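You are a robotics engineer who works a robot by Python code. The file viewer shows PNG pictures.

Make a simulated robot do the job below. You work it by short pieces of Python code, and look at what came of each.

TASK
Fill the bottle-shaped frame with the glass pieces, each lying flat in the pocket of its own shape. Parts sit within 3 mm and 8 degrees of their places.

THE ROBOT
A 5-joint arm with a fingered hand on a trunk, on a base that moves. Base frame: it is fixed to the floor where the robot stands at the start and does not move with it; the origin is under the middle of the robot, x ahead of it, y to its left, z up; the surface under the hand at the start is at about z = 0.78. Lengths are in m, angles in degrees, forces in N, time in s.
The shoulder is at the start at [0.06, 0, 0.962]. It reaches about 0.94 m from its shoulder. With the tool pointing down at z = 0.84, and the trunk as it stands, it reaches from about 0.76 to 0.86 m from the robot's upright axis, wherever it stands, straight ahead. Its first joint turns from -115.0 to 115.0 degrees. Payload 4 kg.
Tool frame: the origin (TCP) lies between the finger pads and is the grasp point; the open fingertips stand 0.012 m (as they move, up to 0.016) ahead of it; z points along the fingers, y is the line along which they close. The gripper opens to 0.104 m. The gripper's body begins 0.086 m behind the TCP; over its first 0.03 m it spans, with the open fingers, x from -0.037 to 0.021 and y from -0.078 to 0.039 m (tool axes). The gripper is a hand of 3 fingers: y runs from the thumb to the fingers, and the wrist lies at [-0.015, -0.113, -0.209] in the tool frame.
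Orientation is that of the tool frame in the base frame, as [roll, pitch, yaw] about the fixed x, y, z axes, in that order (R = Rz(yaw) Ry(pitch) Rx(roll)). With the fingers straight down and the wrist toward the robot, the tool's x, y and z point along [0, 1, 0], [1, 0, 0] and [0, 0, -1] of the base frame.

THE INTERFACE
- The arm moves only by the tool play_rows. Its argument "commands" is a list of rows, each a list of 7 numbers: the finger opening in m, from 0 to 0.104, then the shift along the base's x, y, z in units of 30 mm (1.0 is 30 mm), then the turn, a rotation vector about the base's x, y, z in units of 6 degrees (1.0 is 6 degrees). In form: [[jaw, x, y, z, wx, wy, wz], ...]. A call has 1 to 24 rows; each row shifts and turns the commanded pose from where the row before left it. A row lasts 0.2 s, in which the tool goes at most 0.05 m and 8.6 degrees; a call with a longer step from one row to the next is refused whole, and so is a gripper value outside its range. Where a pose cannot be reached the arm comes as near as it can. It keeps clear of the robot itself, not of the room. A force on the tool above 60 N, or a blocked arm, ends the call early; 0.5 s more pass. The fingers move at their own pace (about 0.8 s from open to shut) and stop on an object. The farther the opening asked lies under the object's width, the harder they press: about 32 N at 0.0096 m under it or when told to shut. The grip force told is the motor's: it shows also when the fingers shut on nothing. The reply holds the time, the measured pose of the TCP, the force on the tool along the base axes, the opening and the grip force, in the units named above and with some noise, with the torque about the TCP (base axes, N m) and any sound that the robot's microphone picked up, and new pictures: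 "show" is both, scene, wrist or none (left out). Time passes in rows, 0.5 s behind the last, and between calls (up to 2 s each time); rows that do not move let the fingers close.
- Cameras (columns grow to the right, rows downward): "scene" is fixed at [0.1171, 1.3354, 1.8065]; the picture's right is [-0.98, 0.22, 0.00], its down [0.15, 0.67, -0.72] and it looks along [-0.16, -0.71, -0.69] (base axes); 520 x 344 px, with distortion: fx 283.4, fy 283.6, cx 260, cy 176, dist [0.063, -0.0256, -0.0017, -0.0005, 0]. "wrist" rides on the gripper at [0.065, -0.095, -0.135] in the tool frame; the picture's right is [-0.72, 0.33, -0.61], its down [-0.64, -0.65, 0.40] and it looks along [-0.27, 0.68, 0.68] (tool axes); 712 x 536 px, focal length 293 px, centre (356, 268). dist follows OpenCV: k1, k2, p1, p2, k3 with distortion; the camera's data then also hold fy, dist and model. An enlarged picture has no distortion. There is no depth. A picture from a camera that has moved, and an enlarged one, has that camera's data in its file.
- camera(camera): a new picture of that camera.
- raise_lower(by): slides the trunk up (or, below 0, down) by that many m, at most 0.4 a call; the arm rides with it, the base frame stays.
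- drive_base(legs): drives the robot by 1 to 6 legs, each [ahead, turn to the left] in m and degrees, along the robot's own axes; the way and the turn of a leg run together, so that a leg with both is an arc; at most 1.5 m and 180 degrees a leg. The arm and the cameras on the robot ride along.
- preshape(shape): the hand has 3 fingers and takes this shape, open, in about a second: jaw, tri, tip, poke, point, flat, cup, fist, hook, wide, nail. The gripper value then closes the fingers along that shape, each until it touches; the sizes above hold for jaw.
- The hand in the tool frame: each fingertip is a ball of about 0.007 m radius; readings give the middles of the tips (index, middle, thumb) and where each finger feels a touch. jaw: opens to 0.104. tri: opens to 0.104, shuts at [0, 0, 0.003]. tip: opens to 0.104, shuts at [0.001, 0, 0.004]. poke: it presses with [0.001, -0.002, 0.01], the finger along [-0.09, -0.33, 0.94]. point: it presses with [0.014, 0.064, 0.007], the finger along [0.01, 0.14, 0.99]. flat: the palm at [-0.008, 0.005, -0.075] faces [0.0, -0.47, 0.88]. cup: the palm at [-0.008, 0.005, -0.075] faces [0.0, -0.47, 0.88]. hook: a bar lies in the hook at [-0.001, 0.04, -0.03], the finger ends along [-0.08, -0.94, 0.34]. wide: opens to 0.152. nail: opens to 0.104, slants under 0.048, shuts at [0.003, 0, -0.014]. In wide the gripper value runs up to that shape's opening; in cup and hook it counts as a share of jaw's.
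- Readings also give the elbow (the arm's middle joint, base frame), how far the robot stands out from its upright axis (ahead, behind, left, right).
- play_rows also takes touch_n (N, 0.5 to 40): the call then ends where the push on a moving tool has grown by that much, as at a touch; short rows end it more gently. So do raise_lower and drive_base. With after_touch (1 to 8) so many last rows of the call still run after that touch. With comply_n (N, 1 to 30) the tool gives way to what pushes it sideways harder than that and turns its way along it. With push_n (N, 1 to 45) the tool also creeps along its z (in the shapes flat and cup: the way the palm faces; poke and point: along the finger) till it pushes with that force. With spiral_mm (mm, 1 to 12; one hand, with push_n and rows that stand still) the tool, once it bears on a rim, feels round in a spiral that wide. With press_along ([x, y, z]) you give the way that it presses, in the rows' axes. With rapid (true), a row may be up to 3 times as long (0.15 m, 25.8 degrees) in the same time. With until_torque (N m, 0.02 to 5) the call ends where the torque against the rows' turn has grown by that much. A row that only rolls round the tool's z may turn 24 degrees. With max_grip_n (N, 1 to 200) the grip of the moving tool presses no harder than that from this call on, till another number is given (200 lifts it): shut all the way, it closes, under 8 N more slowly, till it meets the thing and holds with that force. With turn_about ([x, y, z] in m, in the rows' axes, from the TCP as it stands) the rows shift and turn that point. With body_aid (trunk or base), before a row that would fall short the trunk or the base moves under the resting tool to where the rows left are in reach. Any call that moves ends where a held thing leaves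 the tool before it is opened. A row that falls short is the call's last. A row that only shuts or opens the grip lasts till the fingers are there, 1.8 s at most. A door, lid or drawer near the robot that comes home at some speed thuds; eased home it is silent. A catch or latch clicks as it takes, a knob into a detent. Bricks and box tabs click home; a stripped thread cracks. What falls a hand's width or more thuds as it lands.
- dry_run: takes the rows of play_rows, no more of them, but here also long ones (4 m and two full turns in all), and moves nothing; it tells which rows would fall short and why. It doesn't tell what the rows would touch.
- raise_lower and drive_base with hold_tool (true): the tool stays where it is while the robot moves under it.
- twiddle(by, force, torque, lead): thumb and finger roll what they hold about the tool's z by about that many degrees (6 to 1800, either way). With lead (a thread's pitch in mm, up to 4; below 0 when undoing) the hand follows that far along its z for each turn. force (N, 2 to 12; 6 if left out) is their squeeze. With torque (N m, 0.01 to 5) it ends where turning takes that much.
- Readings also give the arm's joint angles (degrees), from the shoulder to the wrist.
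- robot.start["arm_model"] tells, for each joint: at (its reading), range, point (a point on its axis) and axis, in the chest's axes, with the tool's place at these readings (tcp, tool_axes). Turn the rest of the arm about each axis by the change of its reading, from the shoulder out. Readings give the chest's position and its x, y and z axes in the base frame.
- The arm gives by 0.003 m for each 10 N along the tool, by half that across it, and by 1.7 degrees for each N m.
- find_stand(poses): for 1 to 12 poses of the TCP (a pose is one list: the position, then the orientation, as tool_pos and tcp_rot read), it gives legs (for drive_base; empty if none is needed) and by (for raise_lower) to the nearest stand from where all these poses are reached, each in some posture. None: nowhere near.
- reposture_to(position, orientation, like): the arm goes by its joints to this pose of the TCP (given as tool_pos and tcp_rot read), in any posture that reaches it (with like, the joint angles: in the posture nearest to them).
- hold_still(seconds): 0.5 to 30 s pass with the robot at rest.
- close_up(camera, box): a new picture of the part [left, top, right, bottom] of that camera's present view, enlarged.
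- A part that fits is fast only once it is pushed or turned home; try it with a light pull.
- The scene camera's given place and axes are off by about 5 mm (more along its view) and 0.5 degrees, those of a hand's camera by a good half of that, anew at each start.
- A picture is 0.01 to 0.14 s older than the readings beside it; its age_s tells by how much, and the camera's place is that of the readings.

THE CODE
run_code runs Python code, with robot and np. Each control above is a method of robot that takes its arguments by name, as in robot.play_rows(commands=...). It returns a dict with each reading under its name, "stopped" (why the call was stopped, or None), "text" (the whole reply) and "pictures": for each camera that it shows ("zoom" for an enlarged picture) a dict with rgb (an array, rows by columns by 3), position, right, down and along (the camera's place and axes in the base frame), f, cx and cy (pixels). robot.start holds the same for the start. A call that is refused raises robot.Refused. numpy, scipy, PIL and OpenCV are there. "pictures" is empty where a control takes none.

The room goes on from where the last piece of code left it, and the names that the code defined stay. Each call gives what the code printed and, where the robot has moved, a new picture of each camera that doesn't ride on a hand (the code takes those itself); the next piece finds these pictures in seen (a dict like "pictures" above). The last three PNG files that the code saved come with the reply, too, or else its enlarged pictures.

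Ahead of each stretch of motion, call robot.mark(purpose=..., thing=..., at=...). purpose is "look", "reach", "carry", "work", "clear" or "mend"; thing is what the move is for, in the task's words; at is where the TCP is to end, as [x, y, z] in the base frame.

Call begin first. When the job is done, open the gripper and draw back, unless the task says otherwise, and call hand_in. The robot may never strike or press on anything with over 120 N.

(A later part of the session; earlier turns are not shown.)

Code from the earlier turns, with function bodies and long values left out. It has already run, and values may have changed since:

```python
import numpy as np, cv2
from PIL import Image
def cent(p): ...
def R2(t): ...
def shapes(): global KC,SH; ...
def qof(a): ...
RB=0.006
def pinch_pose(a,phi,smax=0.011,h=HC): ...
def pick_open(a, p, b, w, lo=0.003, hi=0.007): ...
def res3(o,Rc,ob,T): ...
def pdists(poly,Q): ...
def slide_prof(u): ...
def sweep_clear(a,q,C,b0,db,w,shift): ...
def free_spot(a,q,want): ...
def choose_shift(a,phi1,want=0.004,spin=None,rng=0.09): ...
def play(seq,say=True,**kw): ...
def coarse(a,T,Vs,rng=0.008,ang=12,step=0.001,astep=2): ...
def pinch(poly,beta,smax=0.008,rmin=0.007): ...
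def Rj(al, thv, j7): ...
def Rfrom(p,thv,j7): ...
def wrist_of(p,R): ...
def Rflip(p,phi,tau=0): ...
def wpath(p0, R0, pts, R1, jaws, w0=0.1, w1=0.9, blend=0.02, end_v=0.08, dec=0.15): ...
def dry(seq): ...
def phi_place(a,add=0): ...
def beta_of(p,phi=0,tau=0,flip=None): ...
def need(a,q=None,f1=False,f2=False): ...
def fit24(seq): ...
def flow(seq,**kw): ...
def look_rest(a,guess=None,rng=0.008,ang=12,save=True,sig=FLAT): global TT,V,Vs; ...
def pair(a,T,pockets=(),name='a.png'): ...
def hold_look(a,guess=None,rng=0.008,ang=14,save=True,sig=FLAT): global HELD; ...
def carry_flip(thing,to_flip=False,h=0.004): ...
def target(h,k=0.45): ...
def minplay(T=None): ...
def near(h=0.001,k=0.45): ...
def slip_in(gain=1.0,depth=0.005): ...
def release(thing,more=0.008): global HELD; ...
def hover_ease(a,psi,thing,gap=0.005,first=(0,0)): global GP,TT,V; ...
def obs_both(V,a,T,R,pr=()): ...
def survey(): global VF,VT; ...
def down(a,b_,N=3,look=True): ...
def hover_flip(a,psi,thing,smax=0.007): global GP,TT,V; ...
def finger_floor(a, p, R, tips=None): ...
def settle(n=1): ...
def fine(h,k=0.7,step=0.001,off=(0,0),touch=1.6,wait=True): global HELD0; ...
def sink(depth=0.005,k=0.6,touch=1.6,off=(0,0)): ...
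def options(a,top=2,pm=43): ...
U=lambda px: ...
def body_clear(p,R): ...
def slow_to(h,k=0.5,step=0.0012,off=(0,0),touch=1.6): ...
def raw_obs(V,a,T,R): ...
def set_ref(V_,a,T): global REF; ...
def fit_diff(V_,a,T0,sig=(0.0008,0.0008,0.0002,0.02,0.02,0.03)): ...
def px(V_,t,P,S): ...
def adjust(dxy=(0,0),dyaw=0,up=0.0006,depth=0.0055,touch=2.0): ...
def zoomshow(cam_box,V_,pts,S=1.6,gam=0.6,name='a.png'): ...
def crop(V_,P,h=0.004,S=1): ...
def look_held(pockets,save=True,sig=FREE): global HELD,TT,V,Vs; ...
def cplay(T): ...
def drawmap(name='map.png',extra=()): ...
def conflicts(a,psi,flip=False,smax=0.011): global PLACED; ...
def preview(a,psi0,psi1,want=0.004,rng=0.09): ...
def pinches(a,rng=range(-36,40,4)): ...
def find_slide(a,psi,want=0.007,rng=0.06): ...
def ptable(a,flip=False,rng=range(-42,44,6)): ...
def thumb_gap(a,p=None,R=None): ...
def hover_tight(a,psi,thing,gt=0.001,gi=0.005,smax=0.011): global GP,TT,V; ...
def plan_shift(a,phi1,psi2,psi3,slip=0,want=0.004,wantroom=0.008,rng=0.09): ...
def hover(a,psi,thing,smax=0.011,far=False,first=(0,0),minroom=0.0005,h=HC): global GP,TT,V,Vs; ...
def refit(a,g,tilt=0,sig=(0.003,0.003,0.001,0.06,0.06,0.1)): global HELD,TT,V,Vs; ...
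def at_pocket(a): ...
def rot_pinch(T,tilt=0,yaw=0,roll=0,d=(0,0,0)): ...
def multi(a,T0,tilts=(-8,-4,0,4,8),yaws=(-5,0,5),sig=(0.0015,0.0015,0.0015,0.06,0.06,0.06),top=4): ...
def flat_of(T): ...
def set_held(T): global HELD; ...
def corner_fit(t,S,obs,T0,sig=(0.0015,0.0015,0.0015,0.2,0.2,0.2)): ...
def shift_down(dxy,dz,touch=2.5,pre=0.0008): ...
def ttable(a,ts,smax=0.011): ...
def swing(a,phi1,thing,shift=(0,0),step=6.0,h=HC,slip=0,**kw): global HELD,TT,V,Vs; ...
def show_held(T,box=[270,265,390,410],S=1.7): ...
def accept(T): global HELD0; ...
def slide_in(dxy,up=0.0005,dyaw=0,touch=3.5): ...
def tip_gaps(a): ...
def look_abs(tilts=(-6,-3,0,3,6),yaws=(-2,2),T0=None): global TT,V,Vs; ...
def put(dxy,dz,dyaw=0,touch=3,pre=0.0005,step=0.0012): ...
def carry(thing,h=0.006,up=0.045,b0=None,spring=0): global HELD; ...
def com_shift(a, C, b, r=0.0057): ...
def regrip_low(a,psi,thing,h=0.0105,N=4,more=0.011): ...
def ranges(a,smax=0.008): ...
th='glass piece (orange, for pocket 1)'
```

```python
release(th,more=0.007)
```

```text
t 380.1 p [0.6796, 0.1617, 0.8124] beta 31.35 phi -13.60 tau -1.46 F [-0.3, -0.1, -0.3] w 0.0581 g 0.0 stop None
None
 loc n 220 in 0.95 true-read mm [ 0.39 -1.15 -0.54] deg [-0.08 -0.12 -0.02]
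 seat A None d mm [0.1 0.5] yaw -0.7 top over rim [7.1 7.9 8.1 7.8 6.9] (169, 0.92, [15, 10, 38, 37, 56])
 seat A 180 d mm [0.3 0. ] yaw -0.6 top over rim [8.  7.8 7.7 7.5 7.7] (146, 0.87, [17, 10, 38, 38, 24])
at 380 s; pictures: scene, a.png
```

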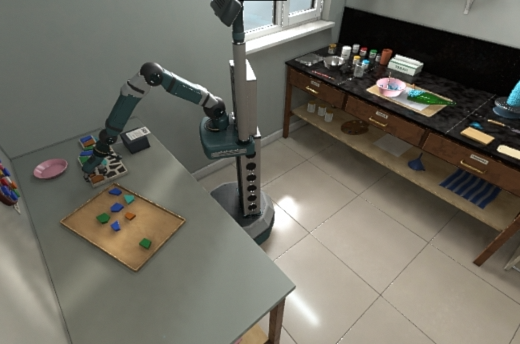

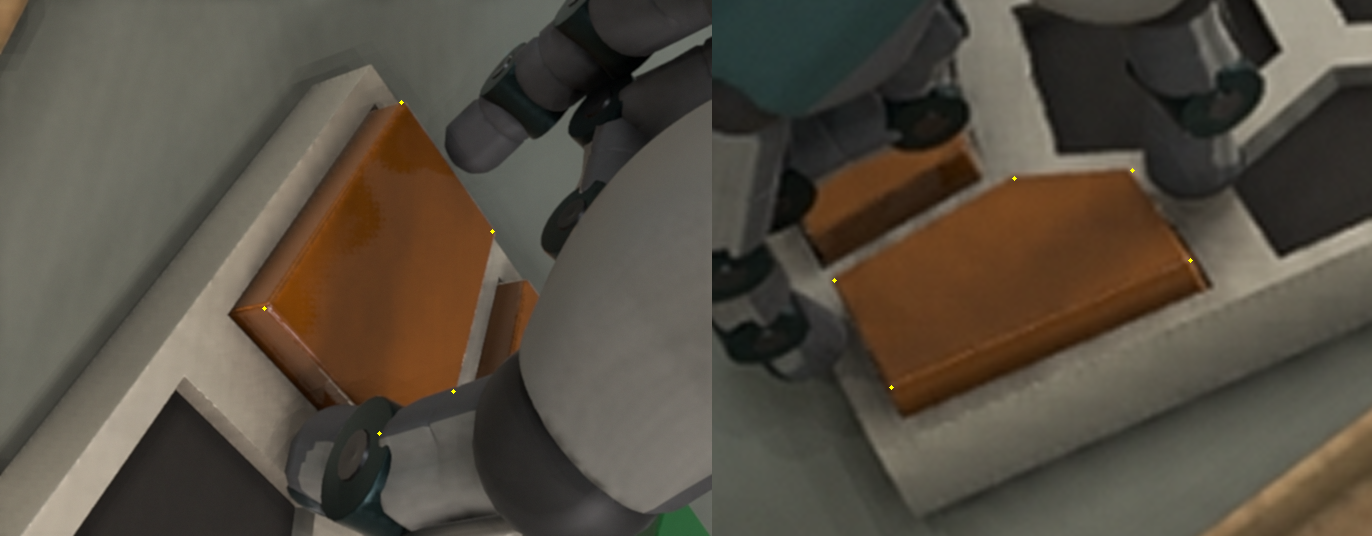

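```python
survey(); a='E'; th='glass piece (green, for pocket 5)'
b_=hover(a,4,th,far=True,h=0.0103); down(a,b_,N=4); pe=phi_place(a); print(pe); d,cl=choose_shift(a,pe-8,want=0.003)
```

```text
no edges D
survey: doubtful [('Q', 'placed', 0.2, (20, 0.85, [0, 0, 1, 16])), ('R', 'placed', 2.2, (75, 0.88, [0, 28, 37, 1])), ('S', 'placed', 1.0, (5, 0.6, [0, 0, 0, 3, 0])), ('J', 'placed', 0.3, (5, 1.0, [4, 0, 0, 0, 0, 1])), ('M', 'placed', 0.7, (5, 1.0, [0, 0, 5, 0, 0])), ('D', 'placed', 0.0, None)] frame edges 473 median off mm 0.16
E pinch phi -3.0 w 0.0392 ang 3 s 0.000 open 0.0492 slack 0.0023 [(56.7, 'H'), (5.3, 'F')]
t 382.8 p [0.6145, 0.4168, 0.8174] beta 40.02 phi -3.30 tau -0.40 F [-0.7, -0.2, -0.5] w 0.0485 g 0.1 stop None
 loc n 199 in 0.93 true-read mm [0.4  1.09 0.12] deg [0.01 0.11 0.13]
 bias [ 0.0015  0.0008 -0.0006  0.2036  0.3208]
 fit E p [0.6153 0.4176 0.7985] yaw 18.56 tilt x -0.00 y -0.01 (157, 0.94, [32, 29, 37, 30, 20])
 now ang 3 s 0.000 w 0.0392 need 9.6 moved [-0.1  0.1 -0.1]
t 384.0 p [0.6172, 0.4179, 0.799] beta 40.02 phi -3.30 tau -0.40 F [-0.3, 0.1, -0.5] w 0.0485 g 0.1 stop None
t 385.5 p [0.6154, 0.4161, 0.7995] beta 40.02 phi -3.30 tau -0.40 F [0.6, -0.5, -0.1] w 0.0369 g 4.0 stop None
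[[0.0012, 0.0252, 0.0034], [-0.0095, -0.0043, -0.0507], [0.0001, -0.0263, 0.003]] [[-0.0006, 0.0202, 0.0045], None, [-0.0001, -0.0195, 0.0035]]
 loc n 201 in 0.89 true-read mm [-0.17  0.82 -0.27] deg [-0.03  0.04  0.12]
 fit E p [0.6143 0.4169 0.7985] yaw 18.52 tilt x -0.00 y -0.01 (145, 0.88, [32, 15, 33, 27, 20])
  score 0.70
 in hand mm [ 0.6 -0.7  0.7] tips over floor [9.6, 9.7] need 9.6 bias [0.0004 0.001  0.0009 0.2798 0.3486]
-10.132384396700317
 slide mm [0. 0.] clear 0.0045 margin 0.0015
at 385 s; pictures: scene, a.png
```

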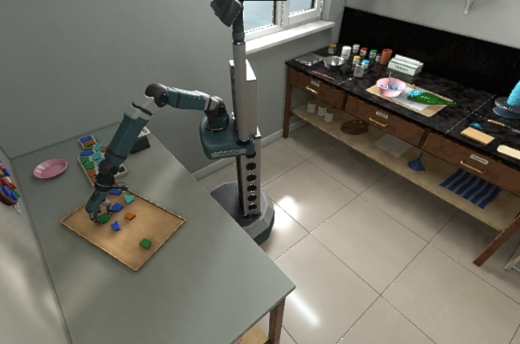

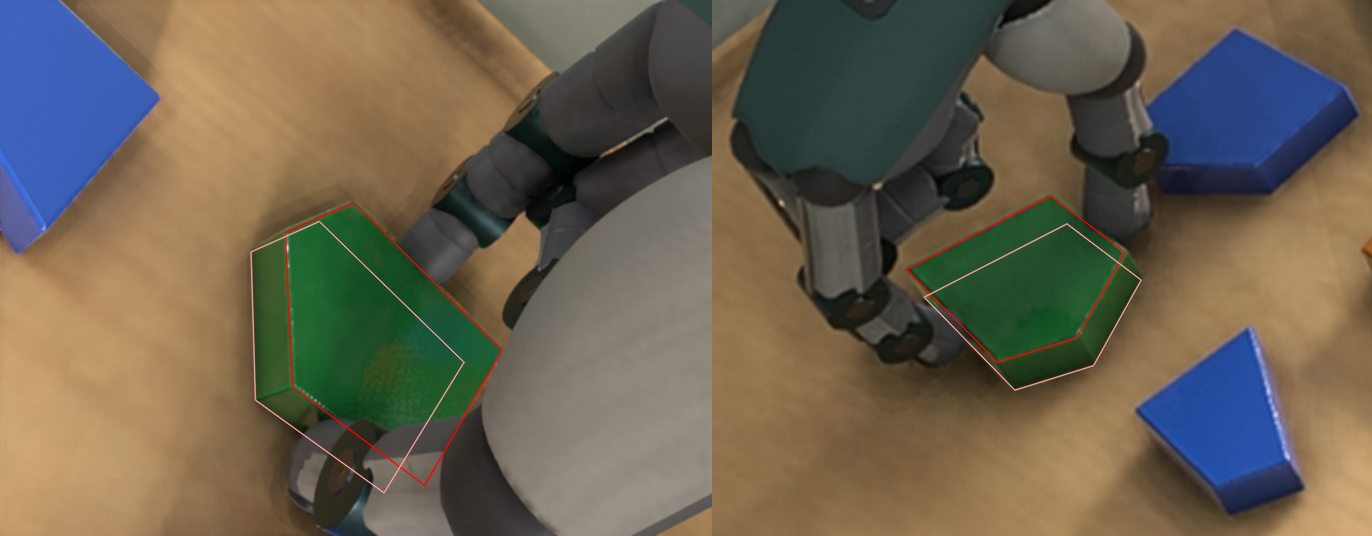

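```python
swing(a,pe-9,th,np.zeros(2),dz=-0.0002); print(phi_place(a)); at_pocket(a)
T=carry(th,h=0.0065,spring=-8,b0=[-0.0005,0.0020,0.0010,0.2,0.4])
```

```text
t 387.4 p [0.6142, 0.4186, 0.8] beta 60.97 phi -19.20 tau -0.19 F [-0.2, 0.0, -0.3] w 0.0372 g 4.4 stop None
[[0.0012, 0.0252, 0.0034], [-0.0091, -0.0047, -0.0547], [-0.0005, -0.0276, 0.0026]] [[0.0015, 0.0197, 0.0045], None, [0.0003, -0.0211, 0.0028]]
 loc n 226 in 0.88 true-read mm [-1.08 -0.19 -1.29] deg [-0.08  0.    0.05]
 fit p [0.6117 0.4178 0.7989] yaw 39.56 tilt x 0.36 y -0.04 (114, 0.9, [32, 18, 12, 30, 11]) [103, 103, 103, 103] turned 21.0 of 20.9
 in hand mm [ 0.8 -1.2 -0.5] tips over floor [8.8, 10.0] bottom [0.7 0.5 0.4 0.6 0.8] need -11.2
-10.02409832673974
at pocket [  0.6692   0.0937   0.8153 -10.0934   0.2264] [9.1 6.6 1.2 0.  7.6] [(3.2, 'Q'), (4.7, 'frame')]
at pocket phi -10.0 tau 0.2 tilt 1.4 {'box': 0.116, 'wall': 0.373, 'floor': 0.026} [(-0.1, 'Q'), (1.4, 'frame')]
t 390.5 p [0.6681, 0.0952, 0.817] beta 21.43 phi -10.10 tau 0.39 F [-0.9, -0.8, -1.2] w 0.0372 g 4.1 stop None
 settled by [-1.1 -0.1  1. ] [[0.0012, 0.0252, 0.0034], [-0.0091, -0.0047, -0.0547], [0.0005, -0.0256, 0.0021]] [[0.0011, 0.0195, 0.004], None, [0.0007, -0.0201, 0.0031]]
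 loc n 413 in 0.96 true-read mm [ 1.34 -1.1  -0.63] deg [ 0.11 -0.15 -0.04]
160 -3 -2 (188, 0.85, [46, 14, 30, 48, 21])
 err mm [ 0.42 -1.04] yaw -0.04 play [ 1.9  0.9 -0.1  1.   2. ] bottom over rim [5.3 5.7 5.6 5.1 5.1]
159 0 -2 (187, 0.85, [47, 14, 29, 48, 21])
 err mm [ 0.44 -1.04] yaw -0.05 play [ 1.9  0.9 -0.1  0.9  2. ] bottom over rim [5.3 5.6 5.6 5.1 5.1]
158 -6 -2 (188, 0.84, [47, 13, 30, 48, 20])
 err mm [ 0.43 -1.04] yaw -0.06 play [ 1.9  0.9 -0.1  1.   2. ] bottom over rim [5.3 5.6 5.6 5.1 5.1]
 moved in hand mm [ 1.  -0.4 -0.8] deg [ 0.8 -1.3 -0.2]
 flat: err mm [ 0.38 -1.05] yaw -0.04 play [ 1.9  0.9 -0.1  1.   2. ] bottom over rim [5.1 5.1 5.1 5.1 5.1]
 corners (play to its two walls, height): [([1.9, 2.0], 5.3), ([0.9, 1.9], 5.7), ([-0.1, 0.9], 5.6), ([-0.1, 1.0], 5.1), ([1.0, 2.0], 5.1)]
 ref [(0, np.float64(0.0), 23), (2, np.float64(0.0), 20), (3, np.float64(0.0), 45), (4, np.float64(-0.01195472007580531), 17), (0, np.float64(-0.01195472007580531), 25)]
 bias [1.000e-04 2.400e-03 2.000e-03 2.247e-01 4.064e-01] fingers may sink [(5.5, 'Q'), (7.1, 'frame')]
at 391 s; pictures: scene, b.png, a.png
```

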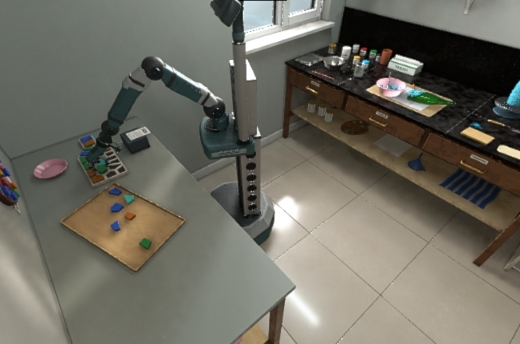

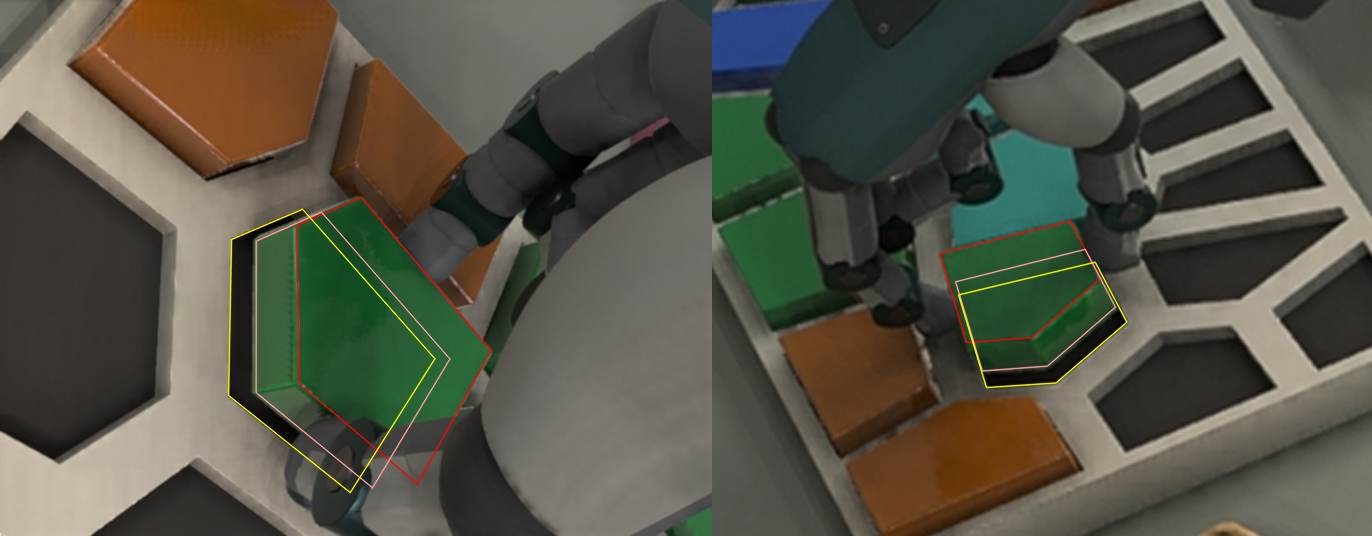

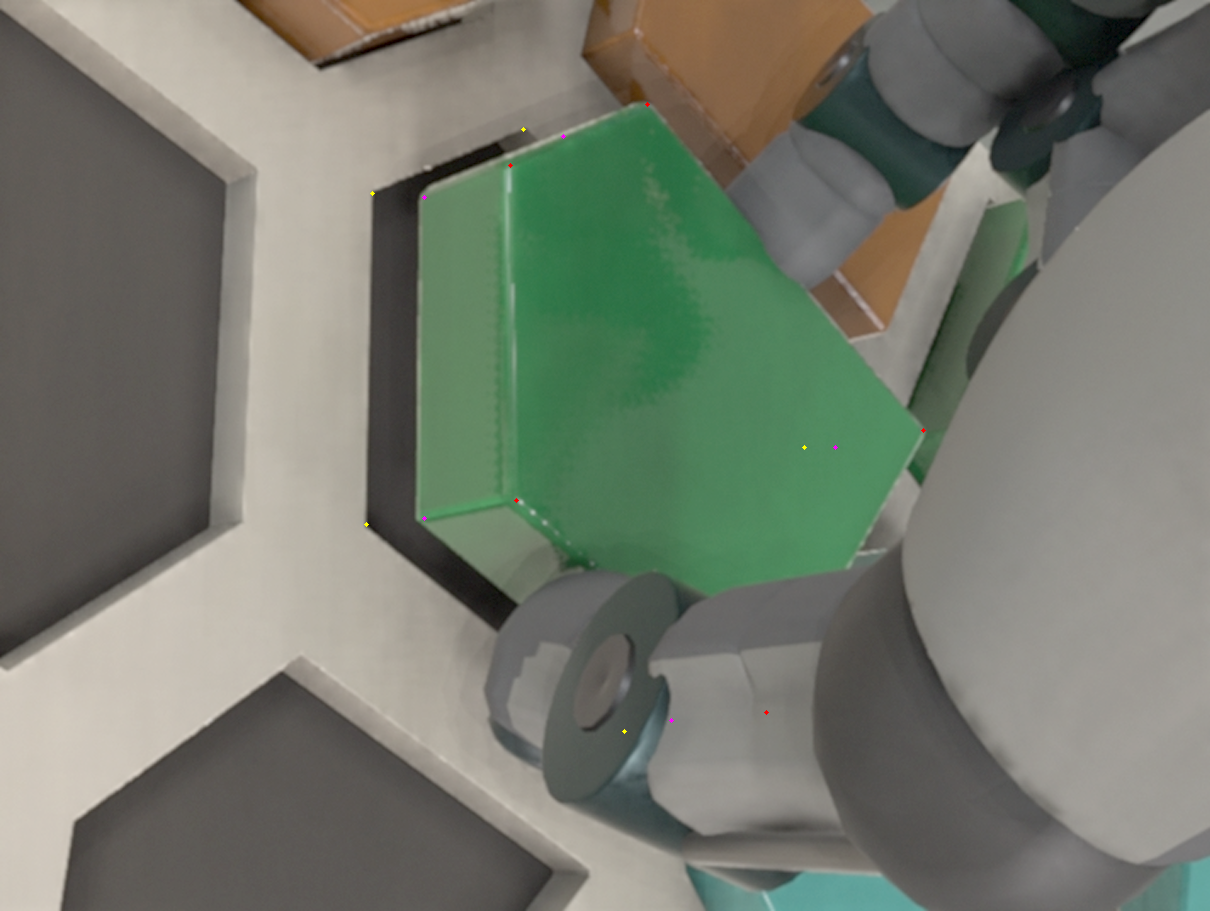

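```python
T=put([-0.0004,0.0008],0.0048,0.0,touch=2.5)
```

```text
t 392.9 p [0.6666, 0.0966, 0.8148] beta 21.45 phi -10.00 tau 0.30 F [0.2, 0.0, -0.6] w 0.0372 g 4.0 stop None
[[0.001, 0.0203, 0.0036], None, [0.0009, -0.0203, 0.0027]]
 settled by [-0.1  0.   0.1] [[0.0012, 0.0252, 0.0034], [-0.0091, -0.0047, -0.0547], [0.0005, -0.0256, 0.0021]] [[0.0017, 0.0205, 0.0038], None, [0.0016, -0.0195, 0.0034]]
 loc n 403 in 0.90 true-read mm [ 0.35 -1.35 -1.25] deg [ 0.14 -0.17  0.05]
 edges (no., z, n, mm since pick): [(0, np.float64(0.0), 13, 0.02), (2, np.float64(0.0), 12, 0.06), (3, np.float64(0.0), 28, 0.01), (4, np.float64(-0.01195472007580531), 10, -0.03), (0, np.float64(-0.01195472007580531), 10, 0.44)] in 0.85
 since pick: mm [ 0.04 -0.05 -0.05] deg [-0.  -0.1  0.1]
 err mm [-1.12  0.23] yaw -0.02 play [-0.1  0.   1.4  2.   0.9] bottom over rim [1.6 2.  1.9 1.4 1.4]
 flat: err mm [-1.16  0.22] yaw -0.02 play [-0.1  0.   1.4  2.   0.9] bottom over rim [1.4 1.4 1.4 1.4 1.4]
 corners (play to its two walls, height): [([-0.1, 0.9], 1.6), ([-0.1, 0.0], 2.0), ([0.0, 1.4], 1.9), ([1.4, 2.0], 1.4), ([0.9, 2.0], 1.4)]
 bias [0.0012 0.0019 0.001  0.1706 0.4414] fingers may sink [(2.3, 'Q'), (3.4, 'frame')] [-0.13, -0.16, -0.72]
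at 393 s; pictures: scene, a.png
```

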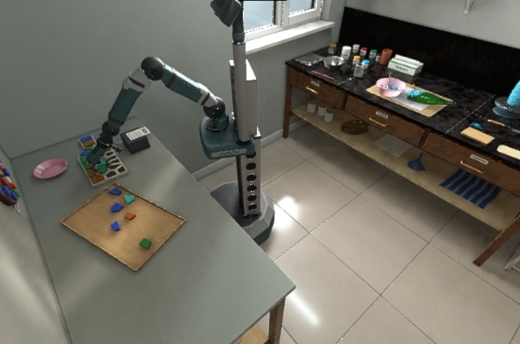

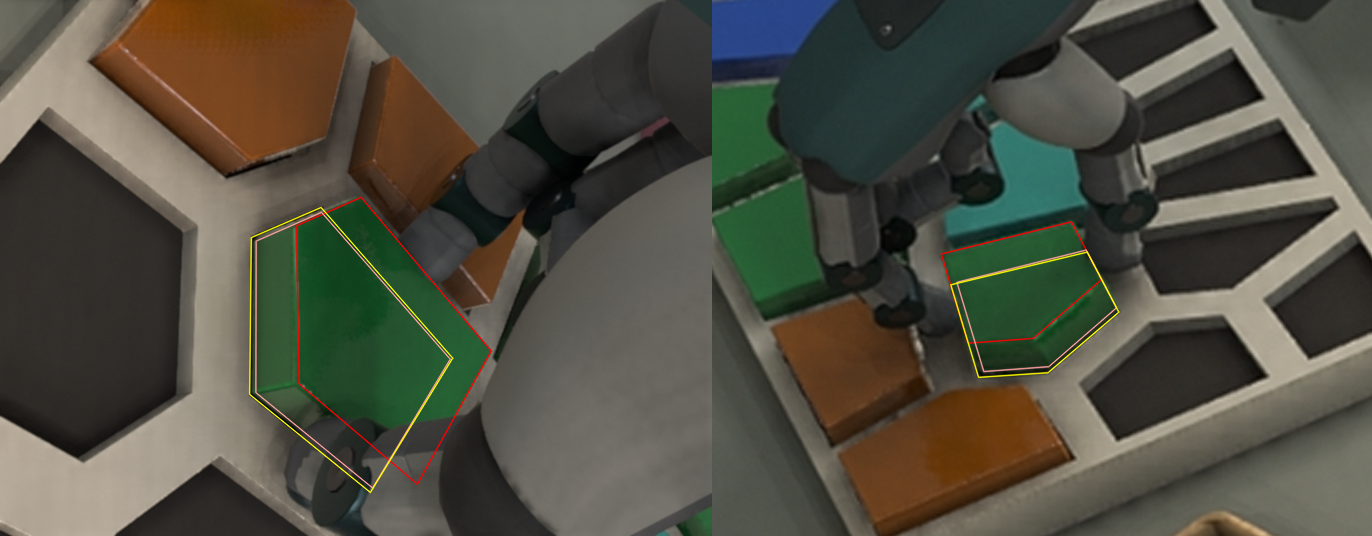

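```python
T=put([0.0010,-0.0003],0.0032,0.0,touch=2.5,step=0.001,pre=0.0002)
```

```text
t 395.0 p [0.6671, 0.0942, 0.8111] beta 21.43 phi -10.10 tau 0.39 F [-0.1, 0.6, -0.3] w 0.0372 g 3.8 stop None
[[0.0009, 0.0198, 0.0034], None, [0.0013, -0.0197, 0.0028]]
 settled by [0.  0.  0.1] [[0.0012, 0.0252, 0.0034], [-0.0091, -0.0047, -0.0547], [0.0005, -0.0256, 0.0021]] [[0.0014, 0.019, 0.0042], None, [0.0006, -0.0203, 0.0036]]
 loc n 405 in 0.93 true-read mm [ 1.36 -0.28 -0.27] deg [ 0.09 -0.13 -0.02]
 edges (no., z, n, mm since pick): [(0, np.float64(0.0), 13, 0.39), (2, np.float64(0.0), 12, 0.32), (3, np.float64(0.0), 28, 0.06)] in 0.94
 since pick: mm [ 0.03 -0.01  0.03] deg [-0.3 -1.2 -0.1]
 err mm [ 0.63 -1.27] yaw 0.12 play [ 2.2  1.  -0.4  0.8  2.2] bottom over rim [-1.8 -1.2 -0.5 -0.7 -1.8]
 flat: err mm [ 0.62 -1.35] yaw 0.12 play [ 2.2  1.  -0.5  0.8  2.2] bottom over rim [-1.8 -1.8 -1.8 -1.8 -1.8]
 corners (play to its two walls, height): [([2.2, 2.3], -1.8), ([1.0, 2.3], -1.2), ([-0.4, 1.1], -0.5), ([-0.4, 0.8], -0.7), ([0.9, 2.2], -1.8)]
 bias [0.0006 0.0029 0.0005 0.2727 0.3853] fingers may sink [(-0.9, 'Q'), (0.7, 'frame')] [-0.35, 0.38, -0.44]
at 396 s; pictures: scene, a.png
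```

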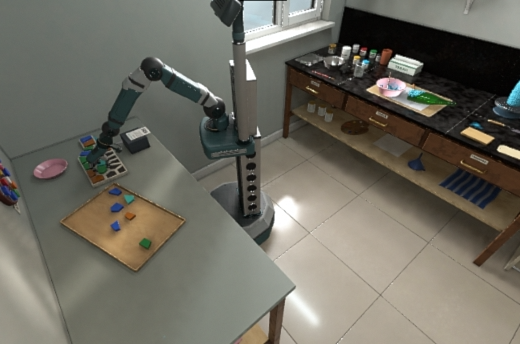

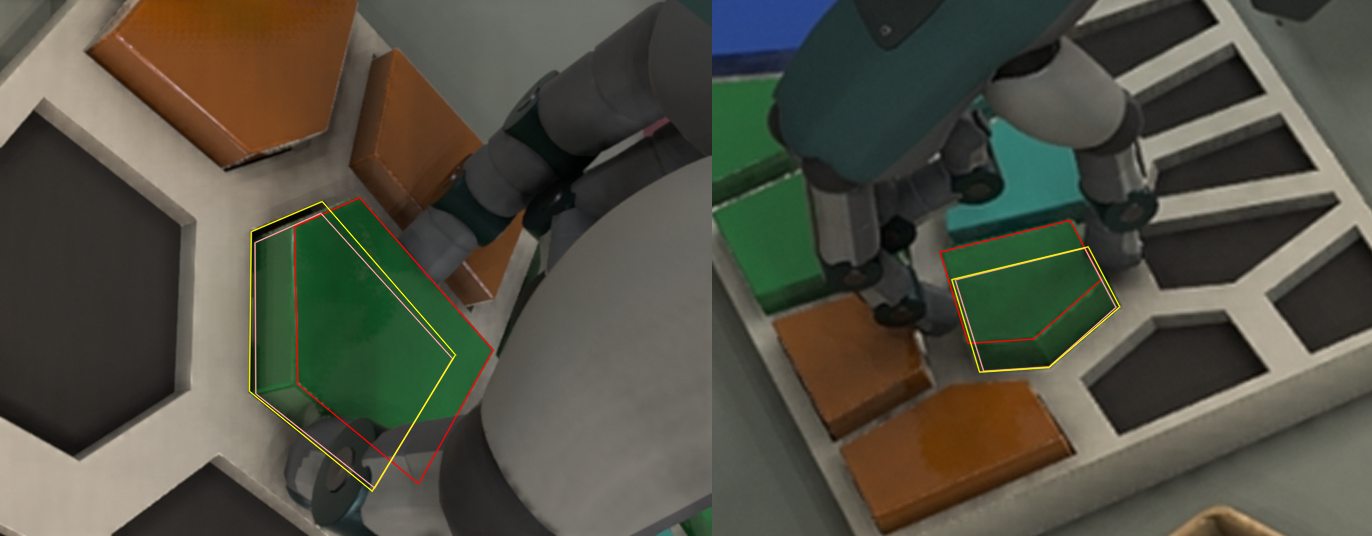

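```python
T=slide_in([-0.0003,0.0012],up=-0.0002)
```

```text
t 396.3 p [0.669, 0.0955, 0.8108] beta 21.45 phi -10.00 tau 0.30 F [-0.3, -2.0, 1.7] w 0.0371 g 3.9 stop None
[[0.001, 0.0212, 0.0058], None, [0.0008, -0.0227, 0.0054]]
 settled by [-0.1  0.1  0. ] [[0.0001, 0.0243, 0.0034], [-0.0091, -0.0047, -0.0547], [0.0001, -0.0258, 0.0025]] [[0.0011, 0.0217, 0.0056], None, [0.0012, -0.022, 0.0052]]
 loc n 397 in 0.91 true-read mm [-0.02 -0.42 -0.13] deg [ 0.06 -0.13 -0.04]
 edges (no., z, n, mm since pick): [(0, np.float64(0.0), 13, 0.1), (2, np.float64(0.0), 12, 0.26), (3, np.float64(0.0), 28, -0.04)] in 0.94
 since pick: mm [-0.04 -0.01  0.  ] deg [ 0.2 -0.6  0.3]
 err mm [0.98 0.02] yaw -0.37 play [ 1.7  1.7  0.7 -0.   0.8] bottom over rim [-1.6 -1.1 -0.8 -1.4 -1.8]
 flat: err mm [ 0.94 -0.03] yaw -0.37 play [ 1.7  1.7  0.7 -0.   0.8] bottom over rim [-1.8 -1.8 -1.8 -1.8 -1.8]
 corners (play to its two walls, height): [([0.8, 1.9], -1.6), ([1.7, 2.0], -1.1), ([0.9, 1.7], -0.8), ([0.3, 0.7], -1.4), ([-0.0, 1.0], -1.8)]
 bias [-2.000e-04  2.900e-03  5.000e-04  2.838e-01  4.661e-01] fingers may sink [(-1.0, 'Q'), (0.1, 'frame')] [0.15, -0.98, 2.45]
at 397 s; pictures: scene, a.png
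```

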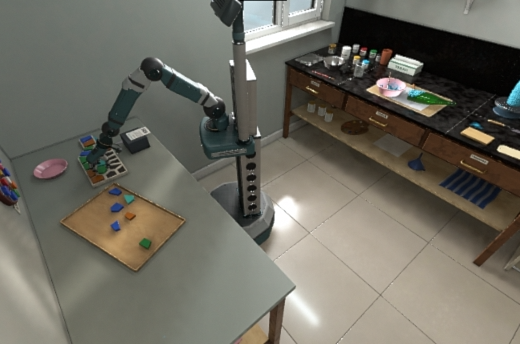

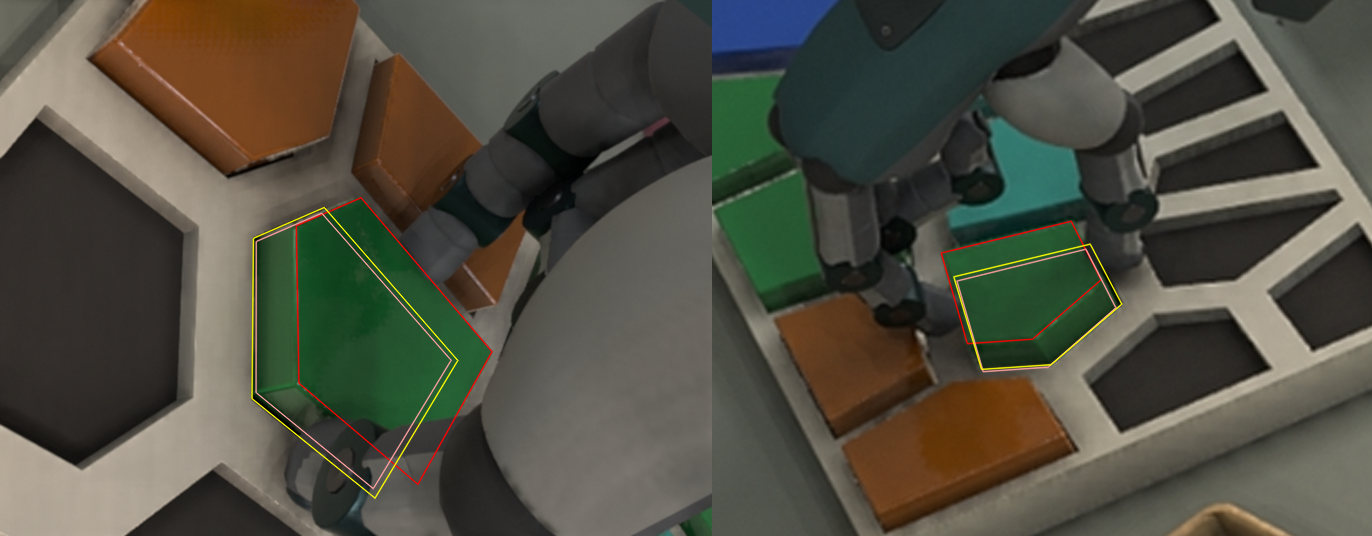

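```python
release(th,more=0.0055)
```

```text
t 397.9 p [0.6685, 0.0958, 0.8107] beta 21.43 phi -10.00 tau 0.39 F [-0.9, 0.4, 1.8] w 0.0412 g 0.1 stop None
[[0.0019, 0.0317, 0.0065], None, [0.0029, -0.0309, 0.0116]]
 loc n 407 in 0.91 true-read mm [ 0.02 -0.37 -0.08] deg [ 0.09 -0.16 -0.01]
 seat E 180 d mm [0.1 0.1] yaw -0.6 top over rim [7.8 8.2 8.2 7.5 7.5] (119, 0.93, [28, 1, 27, 47, 8])
 seat E 90 d mm [-0.  -0.4] yaw 0.2 top over rim [8.2 7.6 7.1 7.4 8.2] (127, 0.87, [24, 8, 33, 46, 0])
 seat E None d mm [ 0.2 -0.4] yaw -0.4 top over rim [6.9 6.1 6.4 7.7 7.5] (135, 0.81, [10, 15, 27, 50, 8])
at 398 s; pictures: scene, a.png
```

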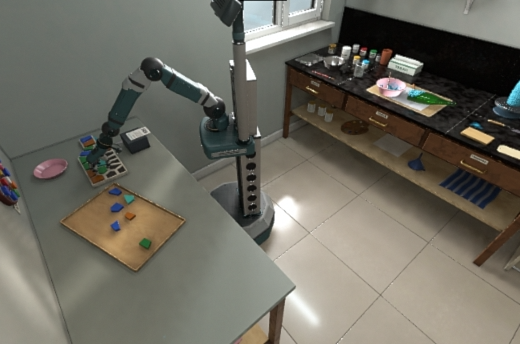

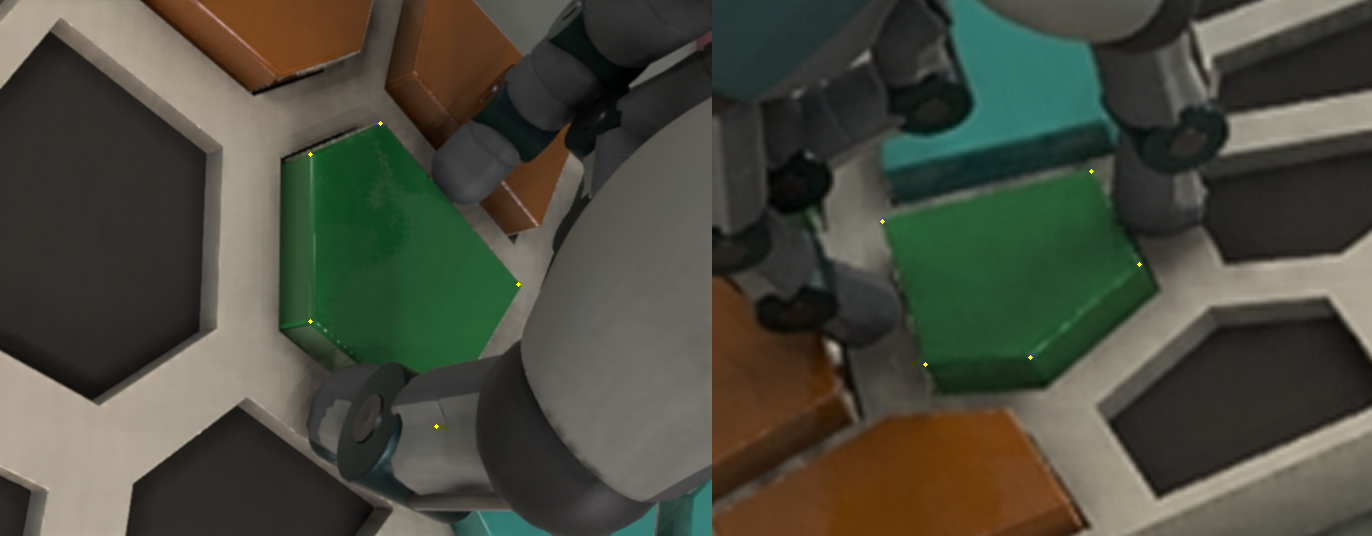

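```python
def drawpinch(items,S=6000):
    ims=[]
    for a,t_ in items:
        q=qof(a); d0=beta_of([*q[:2],0.8])-q[2]; b=d0-t_; sc,ang,s,rm,w,m=pinch(SH[a],b,0.008); c=cent(SH[a]); R=R2(np.radians(90-b)); P=(SH[a]-c)@R.T
        im=np.full((520,440,3),255,np.uint8); f=lambda Q:(np.atleast_2d(Q)*[S,-S]+[220,260]).round().astype(np.int32)
        cv2.fillPoly(im,[f(P)],(200,220,250)); cv2.circle(im,(220,260),4,(0,0,0),-1)
        for sg in (1,-1): cv2.circle(im,tuple(int(v) for v in f([-s,m+sg*(w/2+RB)])[0]),int(RB*S),(255,0,0) if sg>0 else (0,120,0),2)
        cv2.putText(im,'%s t=%d ang %.0f s %.0f'%(a,t_,ang,s*1000),(5,20),0,0.6,(0,0,0),1); ims.append(im)
    rows=[np.hstack(ims[i:i+3]+[np.full_like(ims[0],255)]*(3-len(ims[i:i+3]))) for i in range(0,len(ims),3)]
    Image.fromarray(np.vstack(rows)).save('a.png')
drawpinch([('F',-32),('F',-106),('G',12),('G',-12),('G',-100),('G',-70)]); print((SH['G']*1000).round(1)); ttable('G',range(-130,-20,6))
```

```text
[[ -4.7  20.8]
 [-32.1 -10.7]
 [-29.8 -15.7]
 [ 29.5 -12.2]
 [ 15.6  19.1]]
t -130 angles -30 -40 corner 8 28 s -11 w 31
t -124 angles -24 -46 corner 8 22 s -8 w 36
t -118 angles 21 -19 corner 0 0 s 6 w 56
t -112 angles -4 11 corner 0 0 s 6 w 57
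t -106 angles -6 5 corner 4 3 s 4 w 56
t -100 angles 0 -1 corner 11 3 s 0 w 56
t -94 angles 6 -7 corner 16 3 s -4 w 56
t -88 angles 12 -13 corner 9 2 s -8 w 57
t -82 angles 18 -19 corner 2 1 s -11 w 59
t -76 angles 24 41 corner 11 9 s 0 w 49
t -70 angles 30 35 corner 8 15 s 1 w 47
t -64 angles 36 29 corner 8 21 s 4 w 44
t -58 angles 42 23 corner 7 15 s 7 w 42
t -52 angles -9 17 corner 0 19 s 0 w 50
t -46 angles -3 11 corner 0 13 s 4 w 48
t -40 angles 4 5 corner 0 6 s 8 w 48
t -34 angles 2 -1 corner 0 1 s 11 w 47
t -28 angles -38 -7 corner 13 9 s 0 w 37
t -22 angles -32 -13 corner 16 7 s 0 w 35
at 398 s; pictures: a.png
```

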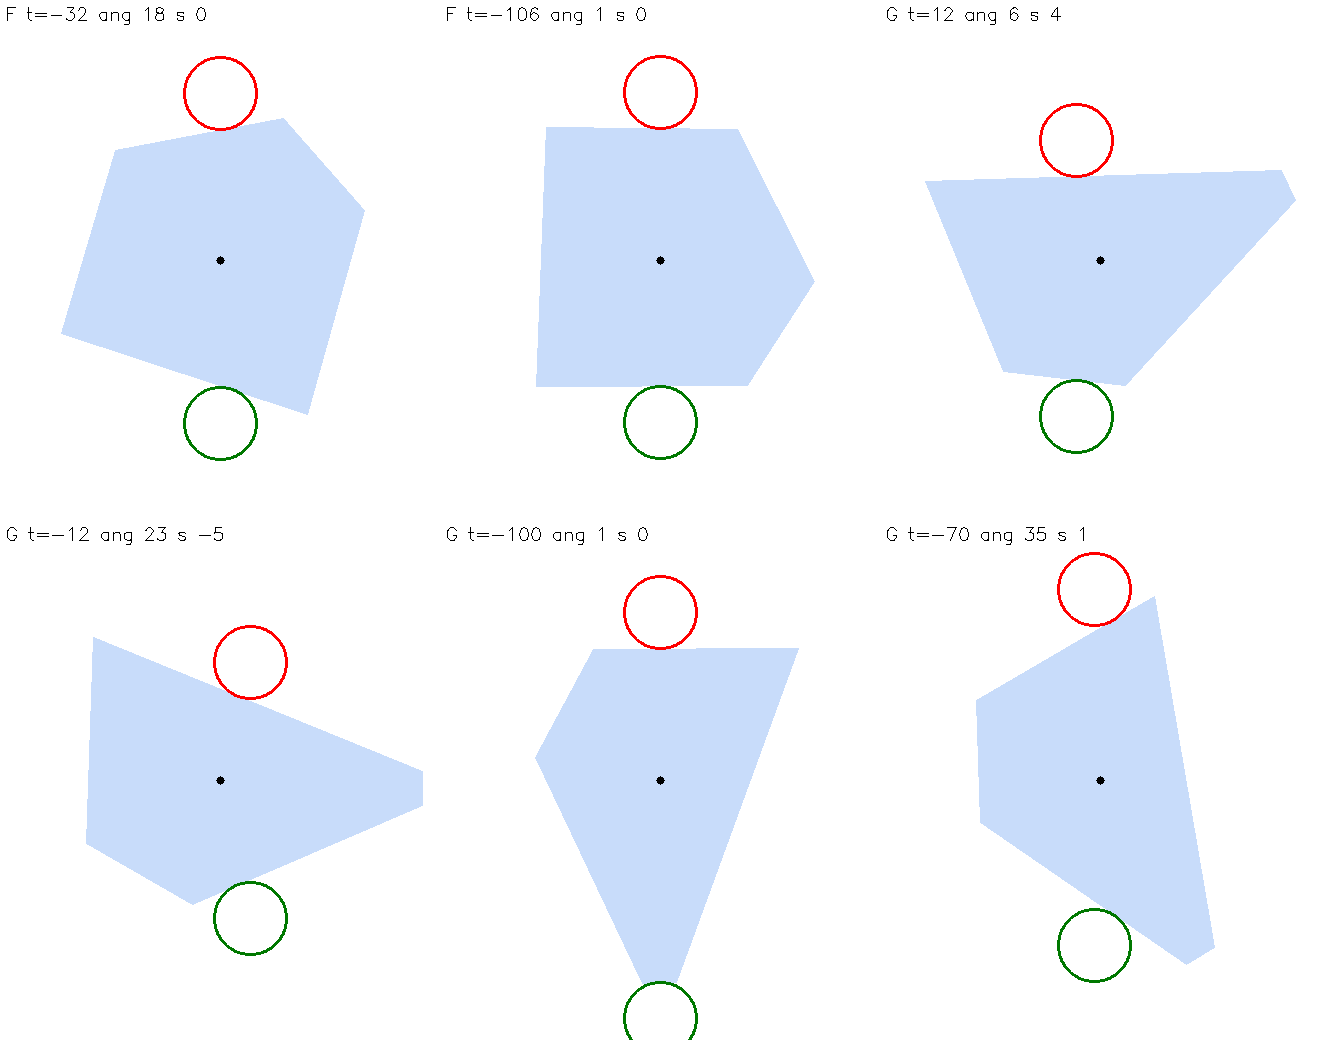

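```python
survey(); a='F'; th='glass piece (blue, for pocket 2)'
b_=hover(a,33,th,far=True,first=(-0.002,-0.001)); down(a,b_,N=3); pe=44.0; d=plan_shift(a,pe,34,5,slip=10,wantroom=0.008)
```

```text
no edges J
no edges D
survey: doubtful [('J', 'placed', 0.0, None), ('M', 'placed', 1.1, (20, 0.9, [0, 0, 14, 2, 2])), ('D', 'placed', 0.0, None)] frame edges 460 median off mm 0.15
F pinch phi -29.3 w 0.0433 ang 22 s 0.000 open 0.0573 slack 0.0075 [(47.9, 'H'), (14.5, 'G')]
t 400.9 p [0.5669, 0.367, 0.8163] beta 70.05 phi -29.50 tau -0.26 F [-0.1, 1.3, -0.7] w 0.0567 g 0.1 stop None
 loc n 264 in 0.85 true-read mm [ 0.17  0.62 -1.38] deg [ 0.06 -0.    0.08]
 bias [-3.000e-04  0.000e+00  8.000e-04  1.812e-01  3.155e-01]
 fit F p [0.568  0.3664 0.7984] yaw 112.18 tilt x 0.00 y -0.01 (141, 1.0, [18, 11, 32, 35, 45])
 now ang 22 s 0.000 w 0.0433 need -89.6 moved [-0.3 -0.1 -0.1]
t 402.2 p [0.5661, 0.3671, 0.7987] beta 70.25 phi -29.50 tau -0.44 F [0.5, -0.1, 0.1] w 0.0567 g 0.0 stop None
t 403.8 p [0.5657, 0.3672, 0.7987] beta 70.25 phi -29.50 tau -0.44 F [0.5, 0.1, 0.2] w 0.0395 g 2.9 stop None
[[0.0003, 0.0255, 0.0039], [-0.0097, -0.0037, -0.052], [0.0001, -0.0294, 0.0027]] [[-0.0008, 0.0192, 0.0043], None, [-0.0025, -0.0242, 0.0034]]
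 loc n 224 in 0.83 true-read mm [-0.82  0.1  -0.15] deg [-0.02  0.06 -0.03]
 fit F p [0.5672 0.3638 0.7984] yaw 111.81 tilt x 0.01 y -0.01 (106, 0.93, [7, 15, 15, 36, 26])
  score 0.56
 in hand mm [-2.8 -2.5  1.8] tips over floor [8.8, 9.6] need -89.4 bias [1.400e-03 3.000e-04 1.200e-03 1.532e-01 4.012e-01]
 slide mm [0. 0.] (np.float64(0.0063), [(45.8, 'I'), (11.3, 'G')], np.float64(0.0048), 'next ang 3', 'need then -18')
at 404 s; pictures: scene, a.png
```

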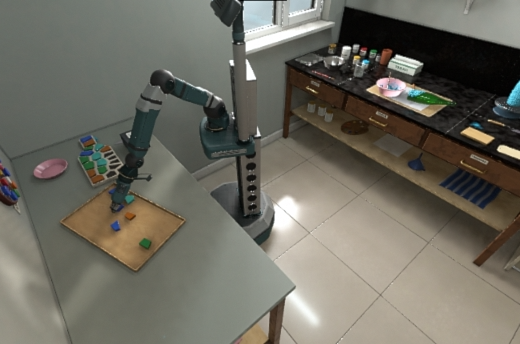

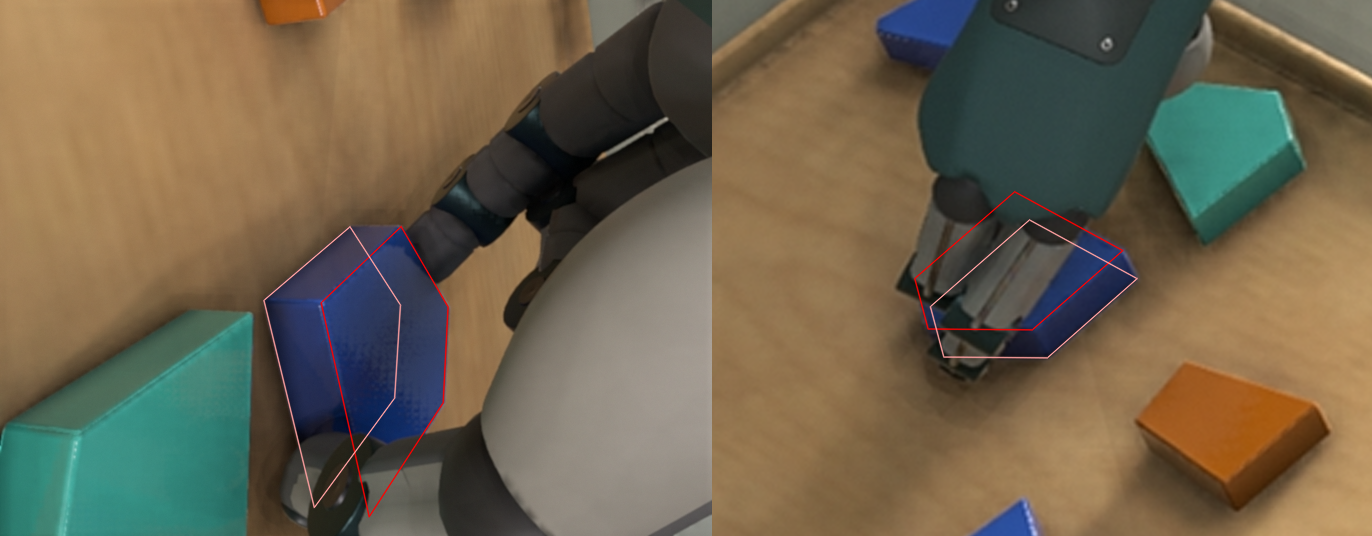

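```python
swing(a,pe,th,np.array([0.012,0.009]),slip=10,dz=-0.0002); pinches('F',range(24,44,4))
```

```text
t 408.5 p [0.5797, 0.3723, 0.7989] beta -10.47 phi 43.80 tau -0.07 F [0.3, -0.4, 0.7] w 0.0383 g 3.5 stop None
[[0.0003, 0.0255, 0.0039], [-0.0094, -0.0034, -0.0524], [0.0003, -0.0274, 0.0028]] [[-0.0011, 0.0198, 0.003], None, [-0.0008, -0.0218, 0.0007]]
 loc n 218 in 0.87 true-read mm [ 0.62 -1.07  0.21] deg [ 0.05  0.01 -0.08]
 fit p [0.576  0.3681 0.7988] yaw 39.23 tilt x 0.16 y 0.47 (116, 0.96, [16, 16, 28, 36, 15]) [111, 111, 41, 39] turned -72.6 of -80.7
 in hand mm [-3.  -3.6 -2.5] tips over floor [10.2, 10.9] bottom [0.7 0.4 0.3 0.4 0.6] need -16.9
24 ang 7 s 0 corner 9 w 43 [(54.5, 'H'), (20.1, 'G')] ['t:N -3.0']
28 ang 3 s 0 corner 11 w 43 [(52.4, 'H'), (21.3, 'G')] ['t:N -3.0']
32 ang 2 s 0 corner 14 w 43 [(50.4, 'H'), (22.5, 'G')] ['t:N -3.0']
36 ang 6 s 0 corner 12 w 43 [(48.4, 'H'), (23.7, 'G')] ['t:N -3.0']
40 ang 11 s 0 corner 10 w 44 [(46.4, 'H'), (24.8, 'G')] ['t:N -3.0']
at 409 s; pictures: scene, a.png
```

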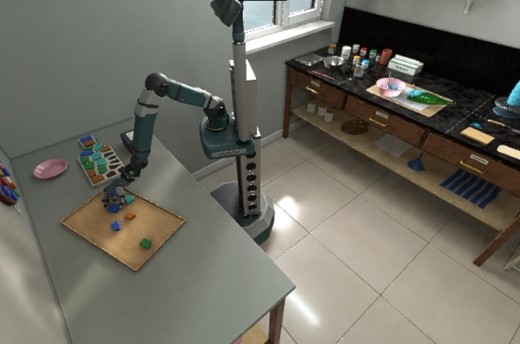

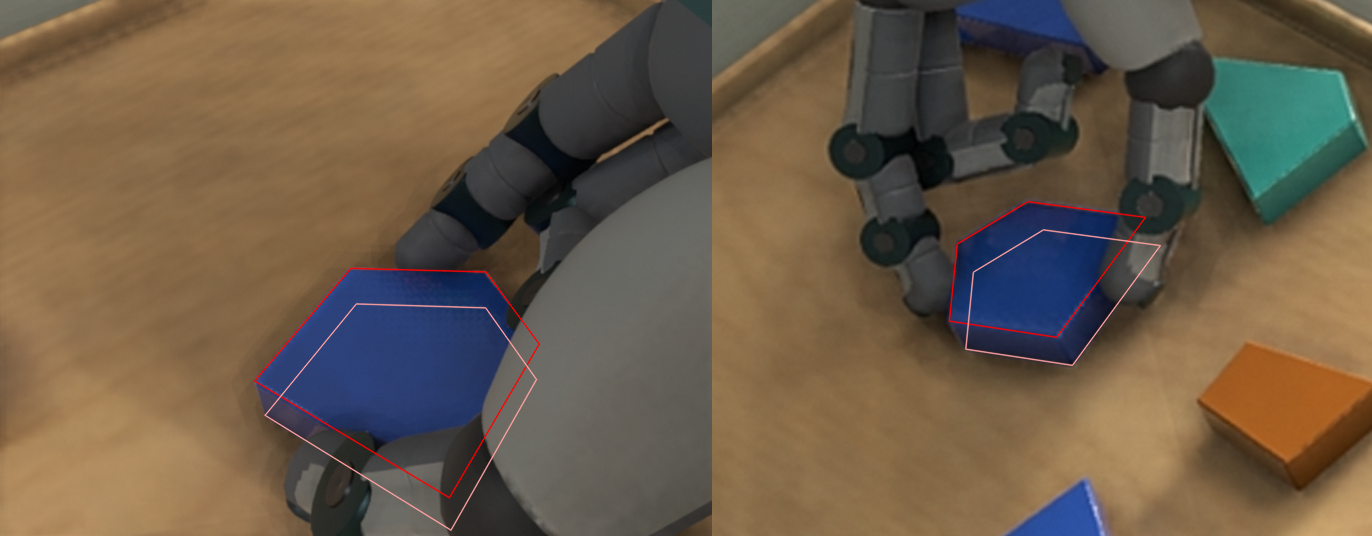

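```python
b_=hover(a,28,th,h=0.011); down(a,b_,N=4); pe=phi_place(a); print(pe); d,cl=choose_shift(a,pe+8,want=0.003)
```

```text
F pinch phi -23.6 w 0.0429 ang 3 s 0.000 open 0.0569 slack 0.0143 [(52.4, 'H'), (21.3, 'G')]
t 413.4 p [0.574, 0.3677, 0.815] beta 64.20 phi -23.80 tau -0.46 F [0.9, 0.2, -0.4] w 0.0552 g 0.2 stop None
 loc n 287 in 0.94 true-read mm [-0.54  0.91  0.31] deg [ 0.01  0.11 -0.01]
 bias [0.0018 0.0012 0.002  0.0794 0.4233]
 fit F p [0.5763 0.3677 0.7984] yaw 39.46 tilt x 0.01 y -0.01 (155, 1.0, [40, 11, 16, 36, 52])
 now ang 3 s 0.000 w 0.0429 need -17.2 moved [ 0.2 -0.4  0.2]
t 414.6 p [0.5773, 0.3688, 0.8] beta 64.20 phi -23.70 tau -0.46 F [0.6, 0.2, 0.4] w 0.0552 g 0.1 stop None
t 415.9 p [0.5773, 0.3689, 0.8001] beta 64.14 phi -23.80 tau -0.55 F [-0.5, -0.1, -0.6] w 0.0405 g 4.4 stop None
[[0.0, 0.0267, 0.003], [-0.009, -0.0042, -0.0502], [0.0011, -0.028, 0.0028]] [[0.0002, 0.0219, 0.004], None, [0.001, -0.0225, 0.0029]]
 loc n 273 in 0.88 true-read mm [-1.31 -0.3   0.39] deg [-0.07  0.24 -0.03]
 fit F p [0.575  0.3667 0.7984] yaw 38.95 tilt x 0.01 y -0.00 (118, 0.94, [23, 0, 16, 20, 52])
  score 0.63
 in hand mm [ 0.9 -2.1  1.9] tips over floor [11.6, 10.9] need -16.7 bias [ 0.0006  0.0015  0.0016 -0.0028  0.3841]
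-9.478349920847458
 slide mm [0. 0.] clear 0.0168 margin 0.0138
at 416 s; pictures: scene, a.png
```

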